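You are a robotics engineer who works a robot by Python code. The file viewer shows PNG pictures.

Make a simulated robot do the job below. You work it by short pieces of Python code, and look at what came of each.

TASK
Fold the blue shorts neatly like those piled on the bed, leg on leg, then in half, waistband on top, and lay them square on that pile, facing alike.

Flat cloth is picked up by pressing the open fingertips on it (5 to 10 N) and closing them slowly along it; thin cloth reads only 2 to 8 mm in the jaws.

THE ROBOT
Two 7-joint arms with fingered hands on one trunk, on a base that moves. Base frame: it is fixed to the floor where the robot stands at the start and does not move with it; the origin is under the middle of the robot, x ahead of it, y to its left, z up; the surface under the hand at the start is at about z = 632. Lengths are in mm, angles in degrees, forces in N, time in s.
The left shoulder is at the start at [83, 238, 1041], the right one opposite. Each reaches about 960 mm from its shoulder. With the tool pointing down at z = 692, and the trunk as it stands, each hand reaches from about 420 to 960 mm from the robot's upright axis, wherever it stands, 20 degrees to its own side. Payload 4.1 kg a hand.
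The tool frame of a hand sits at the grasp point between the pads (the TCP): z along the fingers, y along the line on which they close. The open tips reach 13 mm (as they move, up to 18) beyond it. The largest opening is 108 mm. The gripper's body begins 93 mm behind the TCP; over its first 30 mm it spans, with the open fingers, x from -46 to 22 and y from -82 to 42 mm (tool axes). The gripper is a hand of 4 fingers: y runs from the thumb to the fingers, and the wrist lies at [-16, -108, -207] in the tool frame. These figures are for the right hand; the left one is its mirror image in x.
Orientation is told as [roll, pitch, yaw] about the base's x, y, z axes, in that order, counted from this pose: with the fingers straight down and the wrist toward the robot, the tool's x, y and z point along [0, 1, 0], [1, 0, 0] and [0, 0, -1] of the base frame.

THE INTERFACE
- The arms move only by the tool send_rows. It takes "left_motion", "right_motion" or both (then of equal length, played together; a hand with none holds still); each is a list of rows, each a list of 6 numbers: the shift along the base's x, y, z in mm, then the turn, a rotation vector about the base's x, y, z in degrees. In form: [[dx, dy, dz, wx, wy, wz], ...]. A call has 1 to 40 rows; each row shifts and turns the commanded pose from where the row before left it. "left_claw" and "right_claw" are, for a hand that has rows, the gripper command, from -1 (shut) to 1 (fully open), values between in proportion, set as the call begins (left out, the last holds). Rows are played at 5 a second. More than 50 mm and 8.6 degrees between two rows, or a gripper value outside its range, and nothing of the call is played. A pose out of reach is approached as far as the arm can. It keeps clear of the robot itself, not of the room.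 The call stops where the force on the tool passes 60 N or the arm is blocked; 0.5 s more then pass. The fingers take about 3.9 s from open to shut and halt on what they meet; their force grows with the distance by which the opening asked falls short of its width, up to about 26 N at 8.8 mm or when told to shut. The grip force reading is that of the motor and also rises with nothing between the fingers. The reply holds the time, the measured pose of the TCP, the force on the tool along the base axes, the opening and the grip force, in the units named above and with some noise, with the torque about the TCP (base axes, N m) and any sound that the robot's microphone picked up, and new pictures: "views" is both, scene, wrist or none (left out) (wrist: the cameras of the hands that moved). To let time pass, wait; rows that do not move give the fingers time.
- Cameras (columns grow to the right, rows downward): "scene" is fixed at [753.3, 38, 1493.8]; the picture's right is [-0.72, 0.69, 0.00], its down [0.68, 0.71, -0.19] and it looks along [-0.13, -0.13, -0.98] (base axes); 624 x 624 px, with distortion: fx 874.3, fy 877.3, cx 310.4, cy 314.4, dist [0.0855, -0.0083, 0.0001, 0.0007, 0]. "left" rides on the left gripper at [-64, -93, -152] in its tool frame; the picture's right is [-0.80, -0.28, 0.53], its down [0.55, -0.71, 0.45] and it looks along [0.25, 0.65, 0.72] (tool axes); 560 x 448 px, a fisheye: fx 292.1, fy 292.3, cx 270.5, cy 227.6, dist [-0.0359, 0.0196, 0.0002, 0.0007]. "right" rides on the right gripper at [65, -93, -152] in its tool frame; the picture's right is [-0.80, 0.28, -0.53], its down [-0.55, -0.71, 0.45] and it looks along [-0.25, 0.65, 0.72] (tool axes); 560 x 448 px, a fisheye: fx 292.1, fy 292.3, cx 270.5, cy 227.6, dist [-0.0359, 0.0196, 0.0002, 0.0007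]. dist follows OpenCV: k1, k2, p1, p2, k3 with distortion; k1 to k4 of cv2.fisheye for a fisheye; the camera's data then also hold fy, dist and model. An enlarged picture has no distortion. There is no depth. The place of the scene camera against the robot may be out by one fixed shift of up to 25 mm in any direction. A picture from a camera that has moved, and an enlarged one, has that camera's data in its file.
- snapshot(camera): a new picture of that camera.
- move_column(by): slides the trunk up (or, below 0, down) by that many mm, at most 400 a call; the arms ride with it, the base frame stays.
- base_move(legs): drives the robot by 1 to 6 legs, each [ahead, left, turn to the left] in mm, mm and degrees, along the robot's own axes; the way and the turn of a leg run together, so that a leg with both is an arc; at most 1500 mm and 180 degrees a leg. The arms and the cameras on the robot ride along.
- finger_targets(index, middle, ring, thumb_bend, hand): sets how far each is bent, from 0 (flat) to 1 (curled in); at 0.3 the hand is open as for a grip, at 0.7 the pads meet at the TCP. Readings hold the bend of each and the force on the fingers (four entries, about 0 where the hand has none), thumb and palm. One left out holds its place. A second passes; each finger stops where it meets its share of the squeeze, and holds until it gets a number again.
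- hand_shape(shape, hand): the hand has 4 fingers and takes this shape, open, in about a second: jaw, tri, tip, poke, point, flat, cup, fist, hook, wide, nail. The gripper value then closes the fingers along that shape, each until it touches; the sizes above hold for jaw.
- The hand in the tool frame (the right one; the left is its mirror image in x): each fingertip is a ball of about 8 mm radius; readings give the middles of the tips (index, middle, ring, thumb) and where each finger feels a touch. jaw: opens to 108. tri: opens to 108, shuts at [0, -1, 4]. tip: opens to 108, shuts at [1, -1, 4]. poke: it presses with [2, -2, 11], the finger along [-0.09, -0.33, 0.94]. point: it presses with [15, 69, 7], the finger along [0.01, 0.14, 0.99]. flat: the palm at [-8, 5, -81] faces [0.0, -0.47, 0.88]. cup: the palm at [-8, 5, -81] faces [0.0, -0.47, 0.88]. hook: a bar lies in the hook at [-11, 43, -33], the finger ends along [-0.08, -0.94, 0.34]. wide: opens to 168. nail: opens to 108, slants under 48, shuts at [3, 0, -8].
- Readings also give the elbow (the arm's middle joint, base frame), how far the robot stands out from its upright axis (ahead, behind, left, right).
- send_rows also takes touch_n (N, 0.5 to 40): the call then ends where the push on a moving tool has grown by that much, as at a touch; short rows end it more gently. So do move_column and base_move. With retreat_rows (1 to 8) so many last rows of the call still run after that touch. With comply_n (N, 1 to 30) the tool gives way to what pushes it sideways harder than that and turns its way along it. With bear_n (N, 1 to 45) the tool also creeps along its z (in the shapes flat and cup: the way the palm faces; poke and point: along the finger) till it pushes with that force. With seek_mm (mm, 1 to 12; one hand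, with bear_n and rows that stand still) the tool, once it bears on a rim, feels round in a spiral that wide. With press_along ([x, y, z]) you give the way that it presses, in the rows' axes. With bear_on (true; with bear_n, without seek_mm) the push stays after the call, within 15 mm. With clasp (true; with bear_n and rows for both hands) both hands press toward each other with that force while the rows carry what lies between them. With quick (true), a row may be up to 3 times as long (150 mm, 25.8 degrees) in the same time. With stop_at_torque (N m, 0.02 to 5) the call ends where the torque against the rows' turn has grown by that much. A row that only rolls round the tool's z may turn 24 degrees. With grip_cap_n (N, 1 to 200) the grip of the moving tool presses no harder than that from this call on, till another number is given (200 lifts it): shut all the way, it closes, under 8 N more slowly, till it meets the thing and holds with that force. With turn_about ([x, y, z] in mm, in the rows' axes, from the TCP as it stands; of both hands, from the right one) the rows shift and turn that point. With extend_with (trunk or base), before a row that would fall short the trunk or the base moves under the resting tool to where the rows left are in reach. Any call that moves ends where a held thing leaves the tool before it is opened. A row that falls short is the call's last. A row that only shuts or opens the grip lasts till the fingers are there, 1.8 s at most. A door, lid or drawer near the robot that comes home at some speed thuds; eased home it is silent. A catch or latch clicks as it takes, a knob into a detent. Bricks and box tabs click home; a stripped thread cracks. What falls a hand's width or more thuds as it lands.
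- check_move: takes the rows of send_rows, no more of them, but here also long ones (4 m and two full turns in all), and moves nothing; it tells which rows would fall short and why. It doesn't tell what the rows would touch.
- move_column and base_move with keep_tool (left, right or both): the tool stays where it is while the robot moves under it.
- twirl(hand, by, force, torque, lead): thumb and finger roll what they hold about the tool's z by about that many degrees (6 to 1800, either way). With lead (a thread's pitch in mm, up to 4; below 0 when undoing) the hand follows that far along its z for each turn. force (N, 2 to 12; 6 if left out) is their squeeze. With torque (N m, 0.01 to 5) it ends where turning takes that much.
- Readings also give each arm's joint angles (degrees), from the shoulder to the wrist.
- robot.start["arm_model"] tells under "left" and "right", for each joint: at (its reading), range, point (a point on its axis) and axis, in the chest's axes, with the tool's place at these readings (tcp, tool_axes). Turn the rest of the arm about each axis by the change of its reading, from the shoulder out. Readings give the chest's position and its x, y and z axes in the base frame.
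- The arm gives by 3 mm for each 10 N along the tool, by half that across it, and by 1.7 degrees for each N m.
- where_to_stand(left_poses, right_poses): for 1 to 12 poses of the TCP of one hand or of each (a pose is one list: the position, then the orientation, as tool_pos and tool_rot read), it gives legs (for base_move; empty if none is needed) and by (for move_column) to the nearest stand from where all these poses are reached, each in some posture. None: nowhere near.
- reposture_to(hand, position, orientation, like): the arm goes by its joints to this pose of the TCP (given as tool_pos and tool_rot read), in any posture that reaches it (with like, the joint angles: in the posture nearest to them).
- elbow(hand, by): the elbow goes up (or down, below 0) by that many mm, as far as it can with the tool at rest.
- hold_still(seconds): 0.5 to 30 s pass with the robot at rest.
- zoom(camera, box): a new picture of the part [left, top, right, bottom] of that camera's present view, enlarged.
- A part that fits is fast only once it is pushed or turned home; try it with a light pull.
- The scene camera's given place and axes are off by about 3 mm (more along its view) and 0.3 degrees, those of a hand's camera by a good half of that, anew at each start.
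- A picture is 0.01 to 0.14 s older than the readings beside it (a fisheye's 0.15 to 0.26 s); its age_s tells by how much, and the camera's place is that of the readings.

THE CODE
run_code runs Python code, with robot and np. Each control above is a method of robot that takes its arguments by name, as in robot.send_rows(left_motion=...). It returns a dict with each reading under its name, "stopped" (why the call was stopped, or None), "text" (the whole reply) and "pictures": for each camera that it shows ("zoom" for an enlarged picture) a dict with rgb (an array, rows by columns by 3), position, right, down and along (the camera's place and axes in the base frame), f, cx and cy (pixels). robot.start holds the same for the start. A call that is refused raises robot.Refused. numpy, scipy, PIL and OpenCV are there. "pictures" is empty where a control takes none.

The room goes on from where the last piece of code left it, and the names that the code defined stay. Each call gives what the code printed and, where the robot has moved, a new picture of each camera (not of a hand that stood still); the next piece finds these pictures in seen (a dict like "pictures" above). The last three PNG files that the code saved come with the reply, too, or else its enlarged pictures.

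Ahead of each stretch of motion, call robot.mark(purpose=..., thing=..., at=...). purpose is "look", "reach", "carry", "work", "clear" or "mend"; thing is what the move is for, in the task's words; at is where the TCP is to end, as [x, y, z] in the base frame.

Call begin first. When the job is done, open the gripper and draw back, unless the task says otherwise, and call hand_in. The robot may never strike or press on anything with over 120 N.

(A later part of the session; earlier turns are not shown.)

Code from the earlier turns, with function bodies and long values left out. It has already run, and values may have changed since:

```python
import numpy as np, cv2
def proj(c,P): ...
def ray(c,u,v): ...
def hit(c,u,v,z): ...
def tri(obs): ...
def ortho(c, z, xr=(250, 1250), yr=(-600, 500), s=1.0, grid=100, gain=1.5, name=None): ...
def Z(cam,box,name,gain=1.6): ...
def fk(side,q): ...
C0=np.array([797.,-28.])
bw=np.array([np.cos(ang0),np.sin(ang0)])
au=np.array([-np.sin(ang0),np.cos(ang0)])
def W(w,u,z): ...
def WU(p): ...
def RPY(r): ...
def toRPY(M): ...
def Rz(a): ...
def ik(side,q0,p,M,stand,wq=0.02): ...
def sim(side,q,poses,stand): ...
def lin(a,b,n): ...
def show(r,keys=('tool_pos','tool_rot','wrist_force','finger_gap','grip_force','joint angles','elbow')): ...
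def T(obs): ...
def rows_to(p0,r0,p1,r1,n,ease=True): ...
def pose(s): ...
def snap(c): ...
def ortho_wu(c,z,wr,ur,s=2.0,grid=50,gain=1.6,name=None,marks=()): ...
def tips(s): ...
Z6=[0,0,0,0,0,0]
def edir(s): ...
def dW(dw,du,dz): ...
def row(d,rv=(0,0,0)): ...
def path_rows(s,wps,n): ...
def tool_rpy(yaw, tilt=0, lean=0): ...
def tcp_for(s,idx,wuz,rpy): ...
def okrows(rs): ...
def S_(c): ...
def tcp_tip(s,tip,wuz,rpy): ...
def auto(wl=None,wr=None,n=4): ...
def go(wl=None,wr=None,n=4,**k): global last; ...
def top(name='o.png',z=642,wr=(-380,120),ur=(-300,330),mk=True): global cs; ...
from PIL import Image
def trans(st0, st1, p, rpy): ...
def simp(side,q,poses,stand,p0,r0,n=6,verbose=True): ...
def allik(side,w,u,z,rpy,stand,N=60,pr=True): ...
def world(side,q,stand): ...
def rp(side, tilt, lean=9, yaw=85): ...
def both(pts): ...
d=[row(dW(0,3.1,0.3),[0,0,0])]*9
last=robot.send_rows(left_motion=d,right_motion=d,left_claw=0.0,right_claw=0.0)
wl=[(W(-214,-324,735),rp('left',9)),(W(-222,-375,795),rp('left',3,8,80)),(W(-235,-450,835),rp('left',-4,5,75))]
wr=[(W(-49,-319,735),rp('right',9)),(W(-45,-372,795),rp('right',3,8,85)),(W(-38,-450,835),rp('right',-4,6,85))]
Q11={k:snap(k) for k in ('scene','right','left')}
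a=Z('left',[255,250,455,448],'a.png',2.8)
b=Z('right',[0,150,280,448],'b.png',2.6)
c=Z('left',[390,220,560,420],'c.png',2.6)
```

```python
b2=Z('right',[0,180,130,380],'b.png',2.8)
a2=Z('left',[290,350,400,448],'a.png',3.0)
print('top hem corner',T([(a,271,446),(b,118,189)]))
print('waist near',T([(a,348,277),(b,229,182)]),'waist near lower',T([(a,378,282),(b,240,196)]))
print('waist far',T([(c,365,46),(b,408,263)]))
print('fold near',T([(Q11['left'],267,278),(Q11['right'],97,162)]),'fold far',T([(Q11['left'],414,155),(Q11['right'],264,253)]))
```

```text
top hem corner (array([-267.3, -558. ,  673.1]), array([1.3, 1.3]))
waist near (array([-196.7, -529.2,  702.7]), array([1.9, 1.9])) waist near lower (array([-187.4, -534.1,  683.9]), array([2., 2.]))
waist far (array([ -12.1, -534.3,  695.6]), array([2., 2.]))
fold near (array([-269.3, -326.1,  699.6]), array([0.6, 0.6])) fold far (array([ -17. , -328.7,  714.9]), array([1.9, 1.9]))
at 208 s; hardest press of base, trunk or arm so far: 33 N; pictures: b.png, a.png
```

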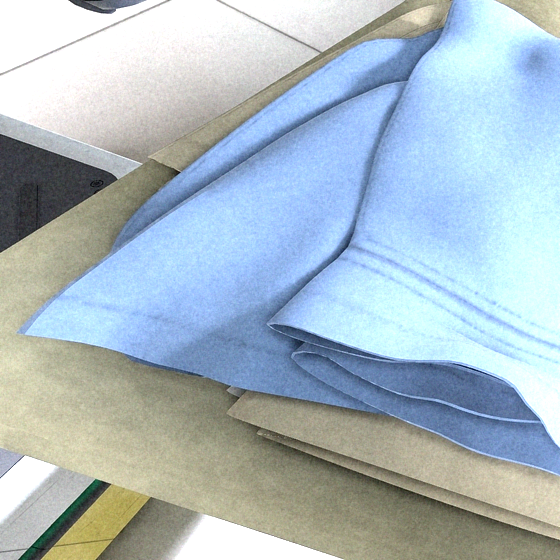

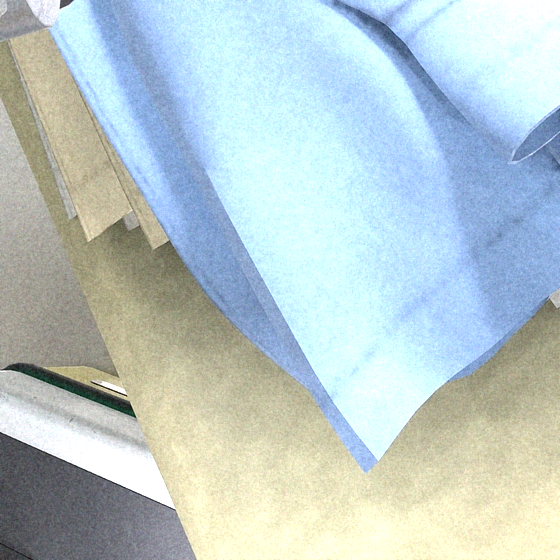

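```python
from scipy import ndimage as ndi
def avgzoom(cam,box,n=4):
    cs_=[robot.zoom(camera=cam,box=box)['pictures']['zoom'] for _ in range(n)]
    c=dict(cs_[0]); c['rgb']=np.mean([x['rgb'].astype(np.float32) for x in cs_],0); return c
def orth(c,z,wr,ur,s=1.0):
    ws=wr[1]-np.arange(int((wr[1]-wr[0])*s))/s; us=ur[1]-np.arange(int((ur[1]-ur[0])*s))/s
    Wg,Ug=np.meshgrid(ws,us,indexing='ij')
    P=np.stack([C0[0]+Wg*bw[0]+Ug*au[0],C0[1]+Wg*bw[1]+Ug*au[1],np.full_like(Wg,z)],-1)
    uv=proj(c,P).astype(np.float32); g=np.log(c['rgb'].mean(2).astype(np.float32)+3)
    return cv2.remap(g,uv[...,0],uv[...,1],cv2.INTER_LINEAR,borderValue=0)
cl_=avgzoom('left',[260,140,560,448]); cr_=avgzoom('right',[0,140,280,440])
wr_,ur_=(-330,20),(-580,-280); zs=np.arange(630,730,1.5); sc=[]
for z in zs:
    A_=orth(cl_,z,wr_,ur_); B_=orth(cr_,z,wr_,ur_)
    A_=ndi.gaussian_filter(A_,1.2)-ndi.gaussian_filter(A_,5); B_=ndi.gaussian_filter(B_,1.2)-ndi.gaussian_filter(B_,5)
    A_=np.clip(A_,-.02,.02);B_=np.clip(B_,-.02,.02)
    f=lambda x: ndi.gaussian_filter(x,8)
    sc.append(f(A_*B_)/np.sqrt(f(A_*A_)*f(B_*B_)+1e-12))
sc=np.array(sc); H_=zs[sc.argmax(0)]; Cf=sc.max(0)
vis=cv2.applyColorMap(np.clip((H_-630)*2.55,0,255).astype(np.uint8),cv2.COLORMAP_JET)[...,::-1].copy(); vis[Cf<0.3]=0
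Image.fromarray(cv2.resize(vis,None,fx=2,fy=2,interpolation=cv2.INTER_NEAREST)).save('a.png')
print('     ',*['%4d'%u for u in range(-310,-560,-20)])
for w in range(-20,-300,-20):
    print('%5d'%w,*[('%4d'%H_[20-w,-280-u] if Cf[20-w,-280-u]>0.3 else '   .') for u in range(-310,-560,-20)])
```

```text
-310 -330 -350 -370 -390 -410 -430 -450 -470 -490 -510 -530 -550
  -20  696  715  715  702  699  696  694  697  699  700  700  649  666
  -40  687  711  717  702  702  702  703  700  630  633  664  666  654
  -60  685  709  729  699  696  691  690    .  631  646  684  684  684
  -80  682  706  724  705  694  687  688  687  694    .  693  697  696
 -100  684  706  726  699  687  690    .  687  630  630  678  711  630
 -120  685  705  718  729  691  667  705  649  654  658  679    .  636
 -140  688  705  709  699  691  690  694  697  669  669  694  729  630
 -160  688  708  714  702  694  697  699  699  700  664  679  729  727
 -180  688  709  712    .  697  700  705  700  654  658  643  661    .
 -200  688  700  703  705  700  702  703  697  693  693  699  675  691
 -220  688  702  721  700  717  697  696  696  693  691  693  688  691
 -240  684  702  693  696  697  693  694  694  693  688  685  702  693
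 -260  676  702  693  694  688  688  682  685  681  684  688  690  685
 -280  654  706  705  685  679    .  678  681  679  681    .  679  681
at 208 s; hardest press of base, trunk or arm so far: 33 N; pictures: a.png
```

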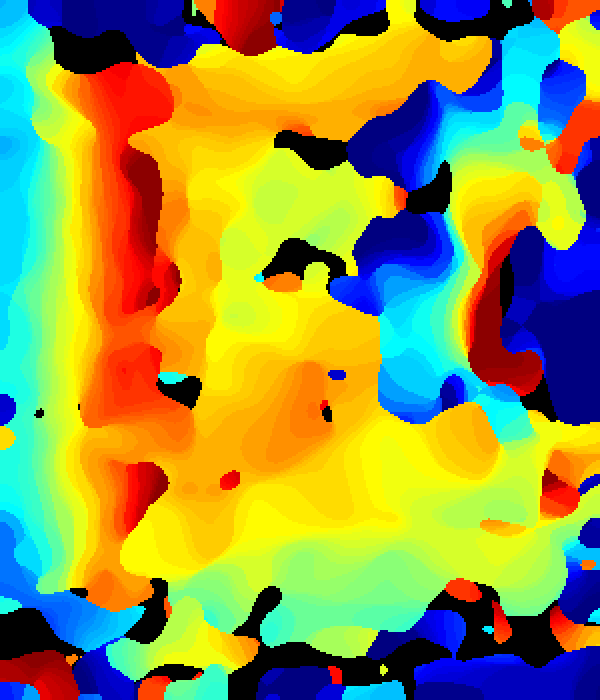

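```python
def fp(side,w,u,z,t=20):
    r=rp(side,t,8); sg=1 if side=='right' else -1
    return (tcp_tip(side,[-10*sg,35,4.2],(w,u,z),r),r)
wl=[fp('left',-228,-365,775,12),fp('left',-222,-338,738),fp('left',-222,-337,700)]
wr=[fp('right',-38,-365,780,12),fp('right',-42,-335,740),fp('right',-42,-334,700)]
robot.mark(purpose='work',thing='fold of the blue shorts',at=[float(x) for x in fp('right',-42,-334,682)[0]])
print(go(wl,wr,n=10)); show(last); print(tips('left'),tips('right'))
a=Z('scene',[0,0,320,240],'a.png',2.2)
```

```text
True
t 210.9 stopped None base [72.0, -637.9, 44.7] chest [77.6, -635.1, 1287.4]
  left {'tool_pos': [549.2, -374.5, 717.0], 'tool_rot': [-8.6, 20.0, 82.2], 'wrist_force': [0.8, 2.8, 2.0], 'finger_gap': 53.9, 'grip_force': 0.0, 'joint angles': [57.7, 3.9, -96.9, 76.1, 39.7, -73.8, 141.4], 'elbow': [227.0, -231.0, 1073.0]} | wu [-214.7 -367.9  717. ] elb wu [-548.8 -254.8 1073. ]
  right {'tool_pos': [713.9, -386.5, 717.6], 'tool_rot': [8.6, 19.8, 87.8], 'wrist_force': [0.2, -0.5, -0.2], 'finger_gap': 53.9, 'grip_force': 0.0, 'joint angles': [45.5, 42.1, -68.1, 71.8, 76.1, -50.1, -5.8], 'elbow': [629.0, -704.0, 1101.0]} | wu [ -49.6 -364.6  717.6] elb wu [-104.8 -688.6 1101. ]
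[array([-205.4, -336.1,  701.7]), array([-223. , -336.5,  699.6]), array([-241.4, -334.9,  700.9]), array([-219.5, -403.6,  725.9])] [array([ -60.6, -333.8,  703.5]), array([ -42.1, -332.6,  700.2]), array([ -23.7, -331.7,  702. ]), array([ -44.7, -399. ,  726. ])]
at 211 s; hardest press of base, trunk or arm so far: 33 N; pictures: scene, right, left, a.png
```

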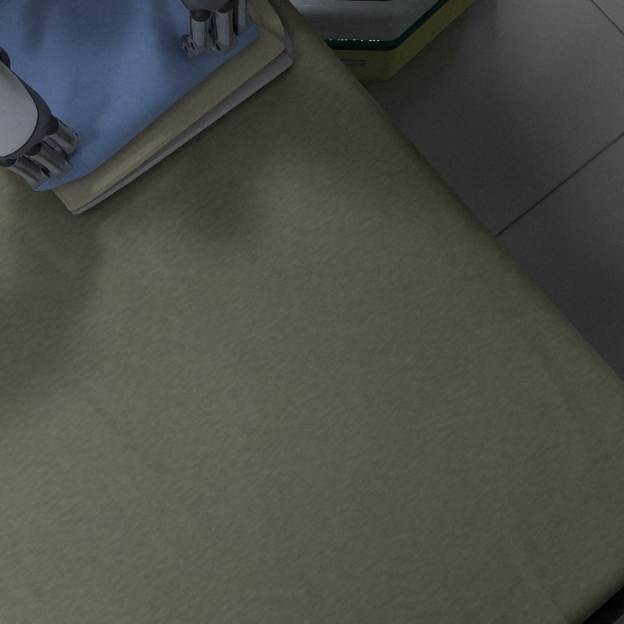

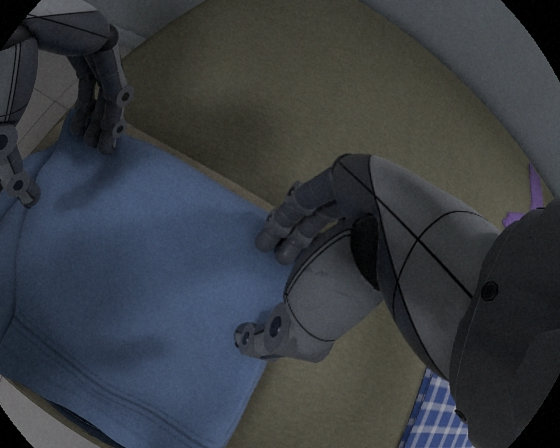

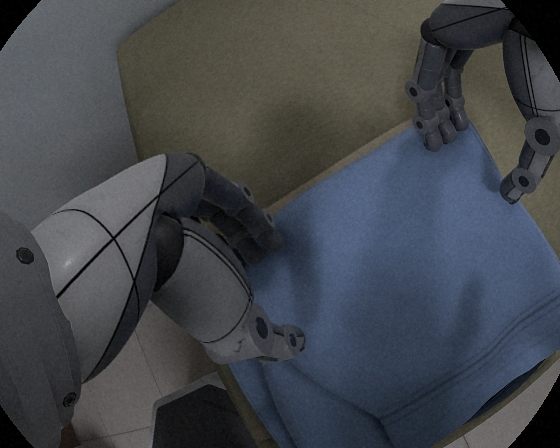

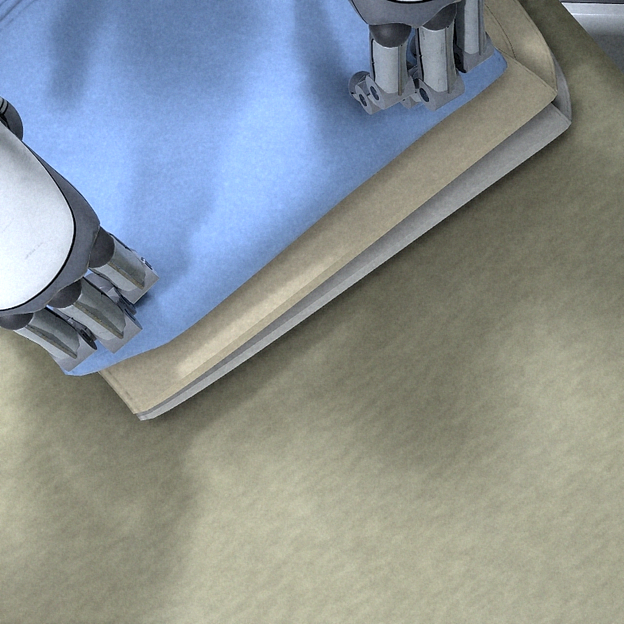

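```python
d=[row(dW(0,1.5,-4),[0,0,0])]*3+[Z6]*5
last=robot.send_rows(left_motion=d,right_motion=d,bear_n=7,press_along=[0,0,-1]); show(last); print(tips('left'),tips('right'))
a=Z('scene',[0,0,320,240],'b.png',2.2)
wl=[(W(-215,-366,745),rp('left',18,8)),(W(-224,-398,800),rp('left',7,7,80)),(W(-235,-450,840),rp('left',-4,5,75))]
wr=[(W(-49,-363,745),rp('right',18,8)),(W(-45,-396,800),rp('right',7,7,85)),(W(-38,-450,840),rp('right',-4,6,85))]
robot.mark(purpose='clear',thing='folded blue shorts',at=[float(x) for x in wr[-1][0]])
print(go(wl,wr,n=8)); show(last)
Q12={k:snap(k) for k in ('scene','right','left')}
Image.fromarray(np.hstack([ortho_wu(Q12[n],688,(-360,20),(-620,-260),s=1.5,grid=50,gain=2.2) for n in ('left','right')])).save('c.png')
a=Z('scene',[0,0,320,240],'a.png',2.2)
```

```text
t 213.0 stopped None base [72.0, -637.9, 44.7] chest [76.4, -635.8, 1287.4]
  left {'tool_pos': [549.5, -370.3, 704.1], 'tool_rot': [-8.6, 20.0, 82.2], 'wrist_force': [0.9, 1.5, 2.0], 'finger_gap': 53.5, 'grip_force': 0.1, 'joint angles': [56.7, 3.2, -97.4, 73.2, 39.2, -71.9, 140.4], 'elbow': [225.0, -237.0, 1066.9]} | wu [-214.8 -363.7  704.1] elb wu [-550.2 -260.9 1066.9]
  right {'tool_pos': [715.1, -382.4, 699.6], 'tool_rot': [8.3, 19.3, 87.5], 'wrist_force': [0.3, -0.9, 6.7], 'finger_gap': 53.5, 'grip_force': 0.0, 'joint angles': [45.1, 39.5, -68.0, 67.1, 76.5, -48.6, -8.5], 'elbow': [621.0, -693.0, 1090.0]} | wu [ -48.8 -360.4  699.6] elb wu [-113.8 -678.4 1090. ]
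[array([-204.8, -332.9,  688.2]), array([-223.1, -332.3,  686.7]), array([-241.5, -330.7,  688. ]), array([-219.6, -399.4,  713. ])] [array([ -59.8, -329.8,  684.6]), array([ -42.4, -329.7,  683.5]), array([ -22.5, -327.9,  683.3]), array([ -44. , -394.9,  707.7])]
True
t 215.2 stopped None base [72.0, -637.8, 44.7] chest [77.8, -636.2, 1286.7]
  left {'tool_pos': [522.0, -453.5, 839.3], 'tool_rot': [-5.1, -5.0, 75.2], 'wrist_force': [0.9, 0.9, -0.3], 'finger_gap': 54.8, 'grip_force': 0.0, 'joint angles': [67.6, -5.8, -101.6, 92.8, 36.2, -108.3, 151.3], 'elbow': [285.0, -281.0, 1118.0]} | wu [-234.5 -449.1  839.3] elb wu [-486.4 -299.2 1118. ]
  right {'tool_pos': [717.0, -472.7, 837.7], 'tool_rot': [6.2, -3.6, 84.5], 'wrist_force': [-0.2, 1.4, 0.1], 'finger_gap': 54.3, 'grip_force': 0.0, 'joint angles': [28.1, 69.4, -55.0, 106.8, 71.5, -29.6, 0.1], 'elbow': [631.0, -897.0, 1168.0]} | wu [ -38.6 -450.2  837.7] elb wu [ -85.  -880.6 1168. ]
at 215 s; hardest press of base, trunk or arm so far: 33 N; pictures: scene, right, left, b.png, c.png, a.png
```

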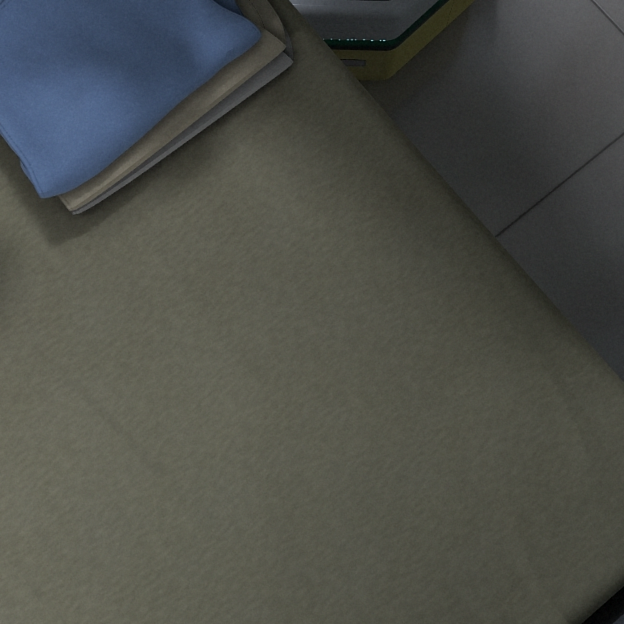

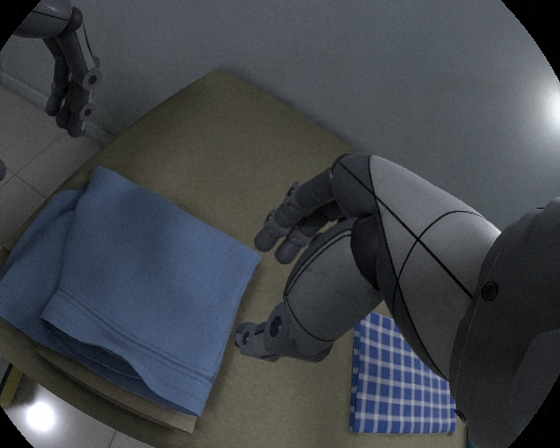

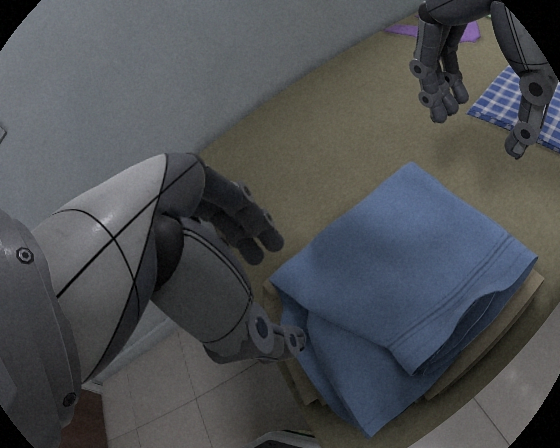

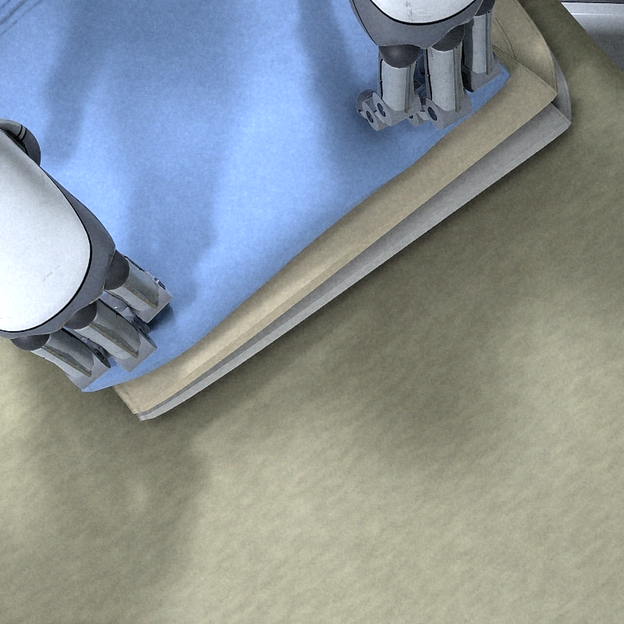

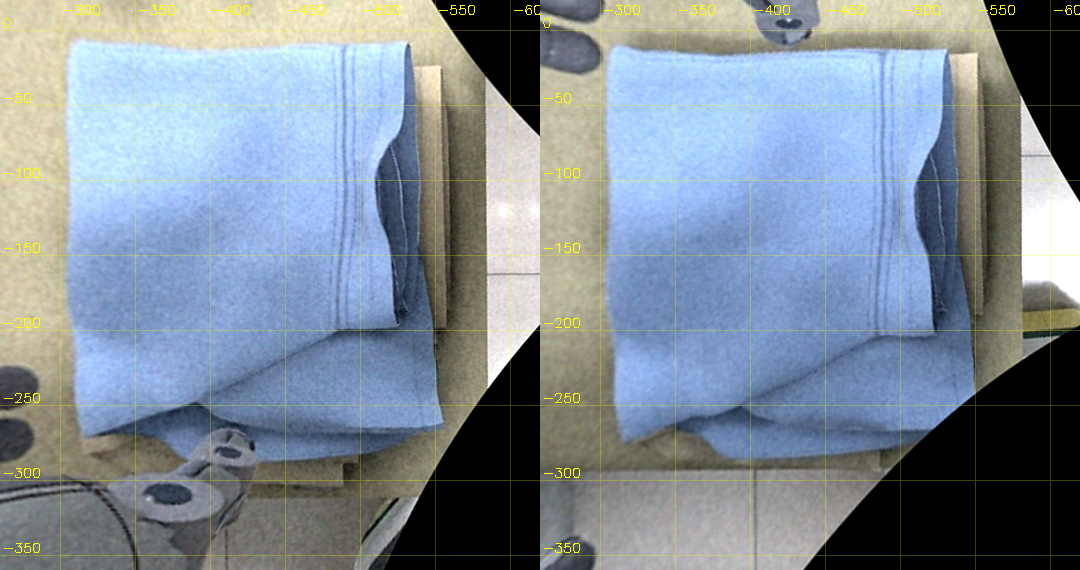

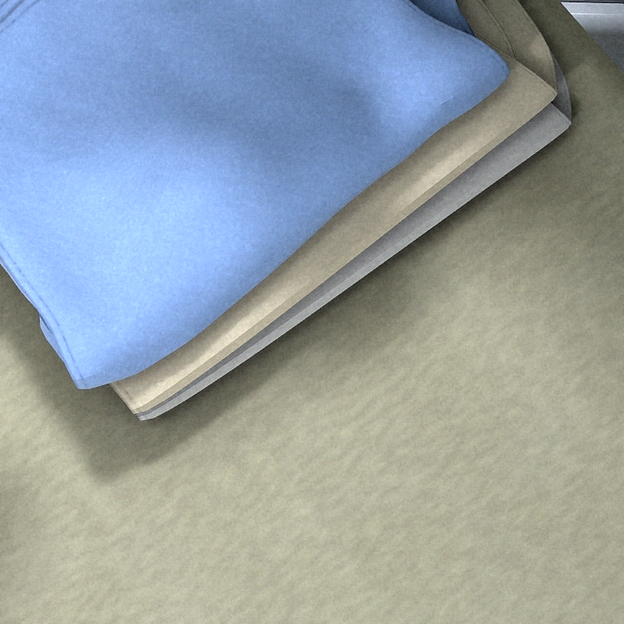

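```python
L_,R_=Q12['left'],Q12['right']
print('fold near',T([(L_,270,279),(R_,97,166)]),'fold far',T([(L_,411,162),(R_,261,256)]))
print('waist far',T([(L_,537,257),(R_,200,417)]),'waist near',T([(L_,410,375),(R_,41,316)]))
cl_=avgzoom('left',[260,140,560,448]); cr_=avgzoom('right',[0,140,280,440])
zs=np.arange(670,730,1.5); sc=[]
for z in zs:
    A_=orth(cl_,z,wr_,ur_); B_=orth(cr_,z,wr_,ur_)
    A_=ndi.gaussian_filter(A_,1.2)-ndi.gaussian_filter(A_,5); B_=ndi.gaussian_filter(B_,1.2)-ndi.gaussian_filter(B_,5)
    A_=np.clip(A_,-.02,.02);B_=np.clip(B_,-.02,.02)
    sc.append(f(A_*B_)/np.sqrt(f(A_*A_)*f(B_*B_)+1e-12))
sc=np.array(sc); H_=zs[sc.argmax(0)]; Cf=sc.max(0)
print('     ',*['%4d'%u for u in range(-320,-540,-20)])
for w in range(-20,-290,-30):
    print('%5d'%w,*[('%4d'%H_[20-w,-280-u] if Cf[20-w,-280-u]>0.3 else '   .') for u in range(-320,-540,-20)])
im=np.clip(cl_['rgb']*2.5,0,255).astype(np.uint8); Image.fromarray(im).save('a.png')
ortho_wu(S_(Q12['scene']),675,(-360,40),(-520,-240),s=2,gain=2.0,name='b.png')
```

```text
fold near (array([-266.5, -326.8,  699.5]), array([0.2, 0.2])) fold far (array([ -12.8, -314.2,  693.9]), array([1., 1.]))
waist far (array([ -14.6, -532.4,  695.6]), array([0.2, 0.2])) waist near (array([-197.6, -524.1,  698.9]), array([1.6, 1.6]))
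      -320 -340 -360 -380 -400 -420 -440 -460 -480 -500 -520
  -20  694  698  698  697  694  692  694  695  695  697  698
  -50  697  713  695  694  694  697    .  694  670  670  679
  -80  698  719  700  691  689  688  682  689  670  689  698
 -110  694  713  701  698    .    .  686  691  670  670  712
 -140  698  707  706  692  692  694  697  698  673  682  721
 -170  697  703  703  697  697  698  703  697  674  674  674
 -200  692  698  697  698  682  701  701  694  692  695  700
 -230  692  710  692  697  692  694  695  694  692  688  685
 -260  694  689  689  688  688  682  683  685  682  686  688
at 215 s; hardest press of base, trunk or arm so far: 33 N; pictures: a.png, b.png
```

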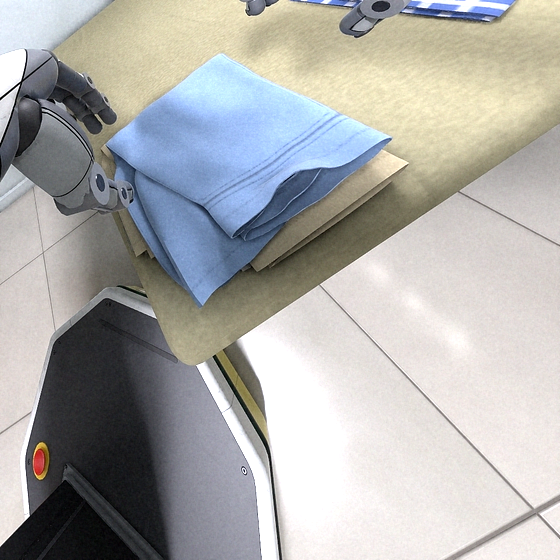

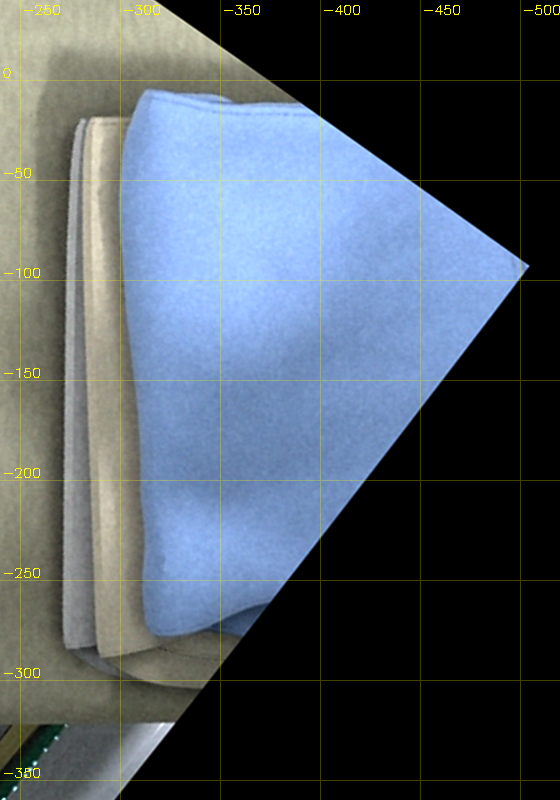

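```python
wl=[(W(-265,-425,895),rp('left',-10,4,68))]; wr=[(W(-55,-470,900),rp('right',-10,5,82))]
robot.mark(purpose='clear',thing='folded blue shorts',at=[float(x) for x in wr[-1][0]])
print(go(wl,wr,n=8,left_claw=1,right_claw=1)); show(last); print(last['hardest press of base, trunk or arm so far'],last['stops so far'])
```

```text
True
t 217.3 stopped None base [72.0, -637.9, 44.7] chest [77.3, -636.9, 1287.3]
  left {'tool_pos': [493.3, -427.5, 895.4], 'tool_rot': [-3.8, -10.9, 68.8], 'wrist_force': [1.2, -0.5, -1.8], 'finger_gap': 103.0, 'grip_force': 0.0, 'joint angles': [72.7, 0.0, -102.3, 107.1, 35.8, -115.6, 150.8], 'elbow': [286.0, -243.0, 1153.0]} | wu [-265.5 -425.8  895.4] elb wu [-489.  -261.3 1153. ]
  right {'tool_pos': [698.8, -491.4, 899.2], 'tool_rot': [5.1, -9.7, 81.4], 'wrist_force': [-1.0, -0.9, 0.3], 'finger_gap': 103.4, 'grip_force': 0.2, 'joint angles': [19.0, 76.4, -46.7, 118.4, 59.8, -25.2, 13.2], 'elbow': [613.0, -947.9, 1195.0]} | wu [ -55.  -470.5  899.2] elb wu [ -98.2 -933.  1195. ]
33 N 1
at 217 s; hardest press of base, trunk or arm so far: 33 N; pictures: scene, right, left
```

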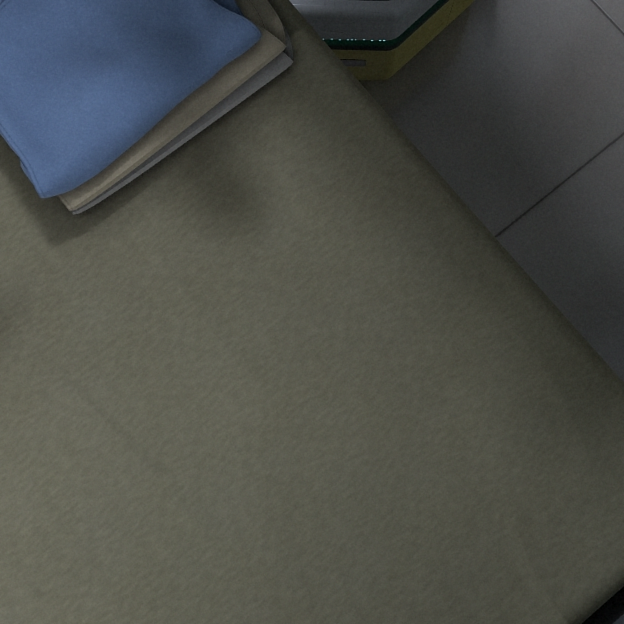

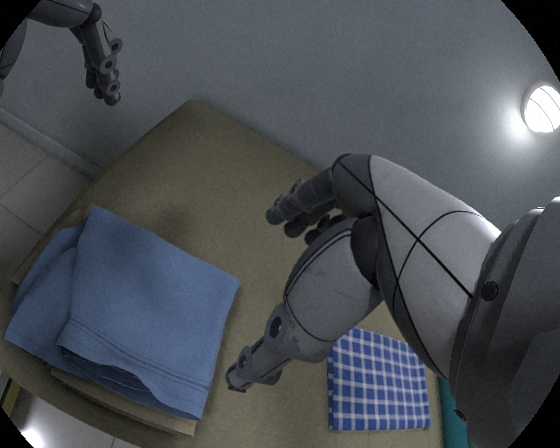

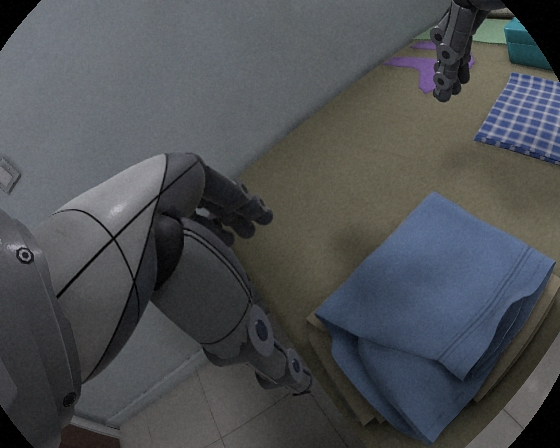

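Request:
hand_in()

```text
Handed in.
```

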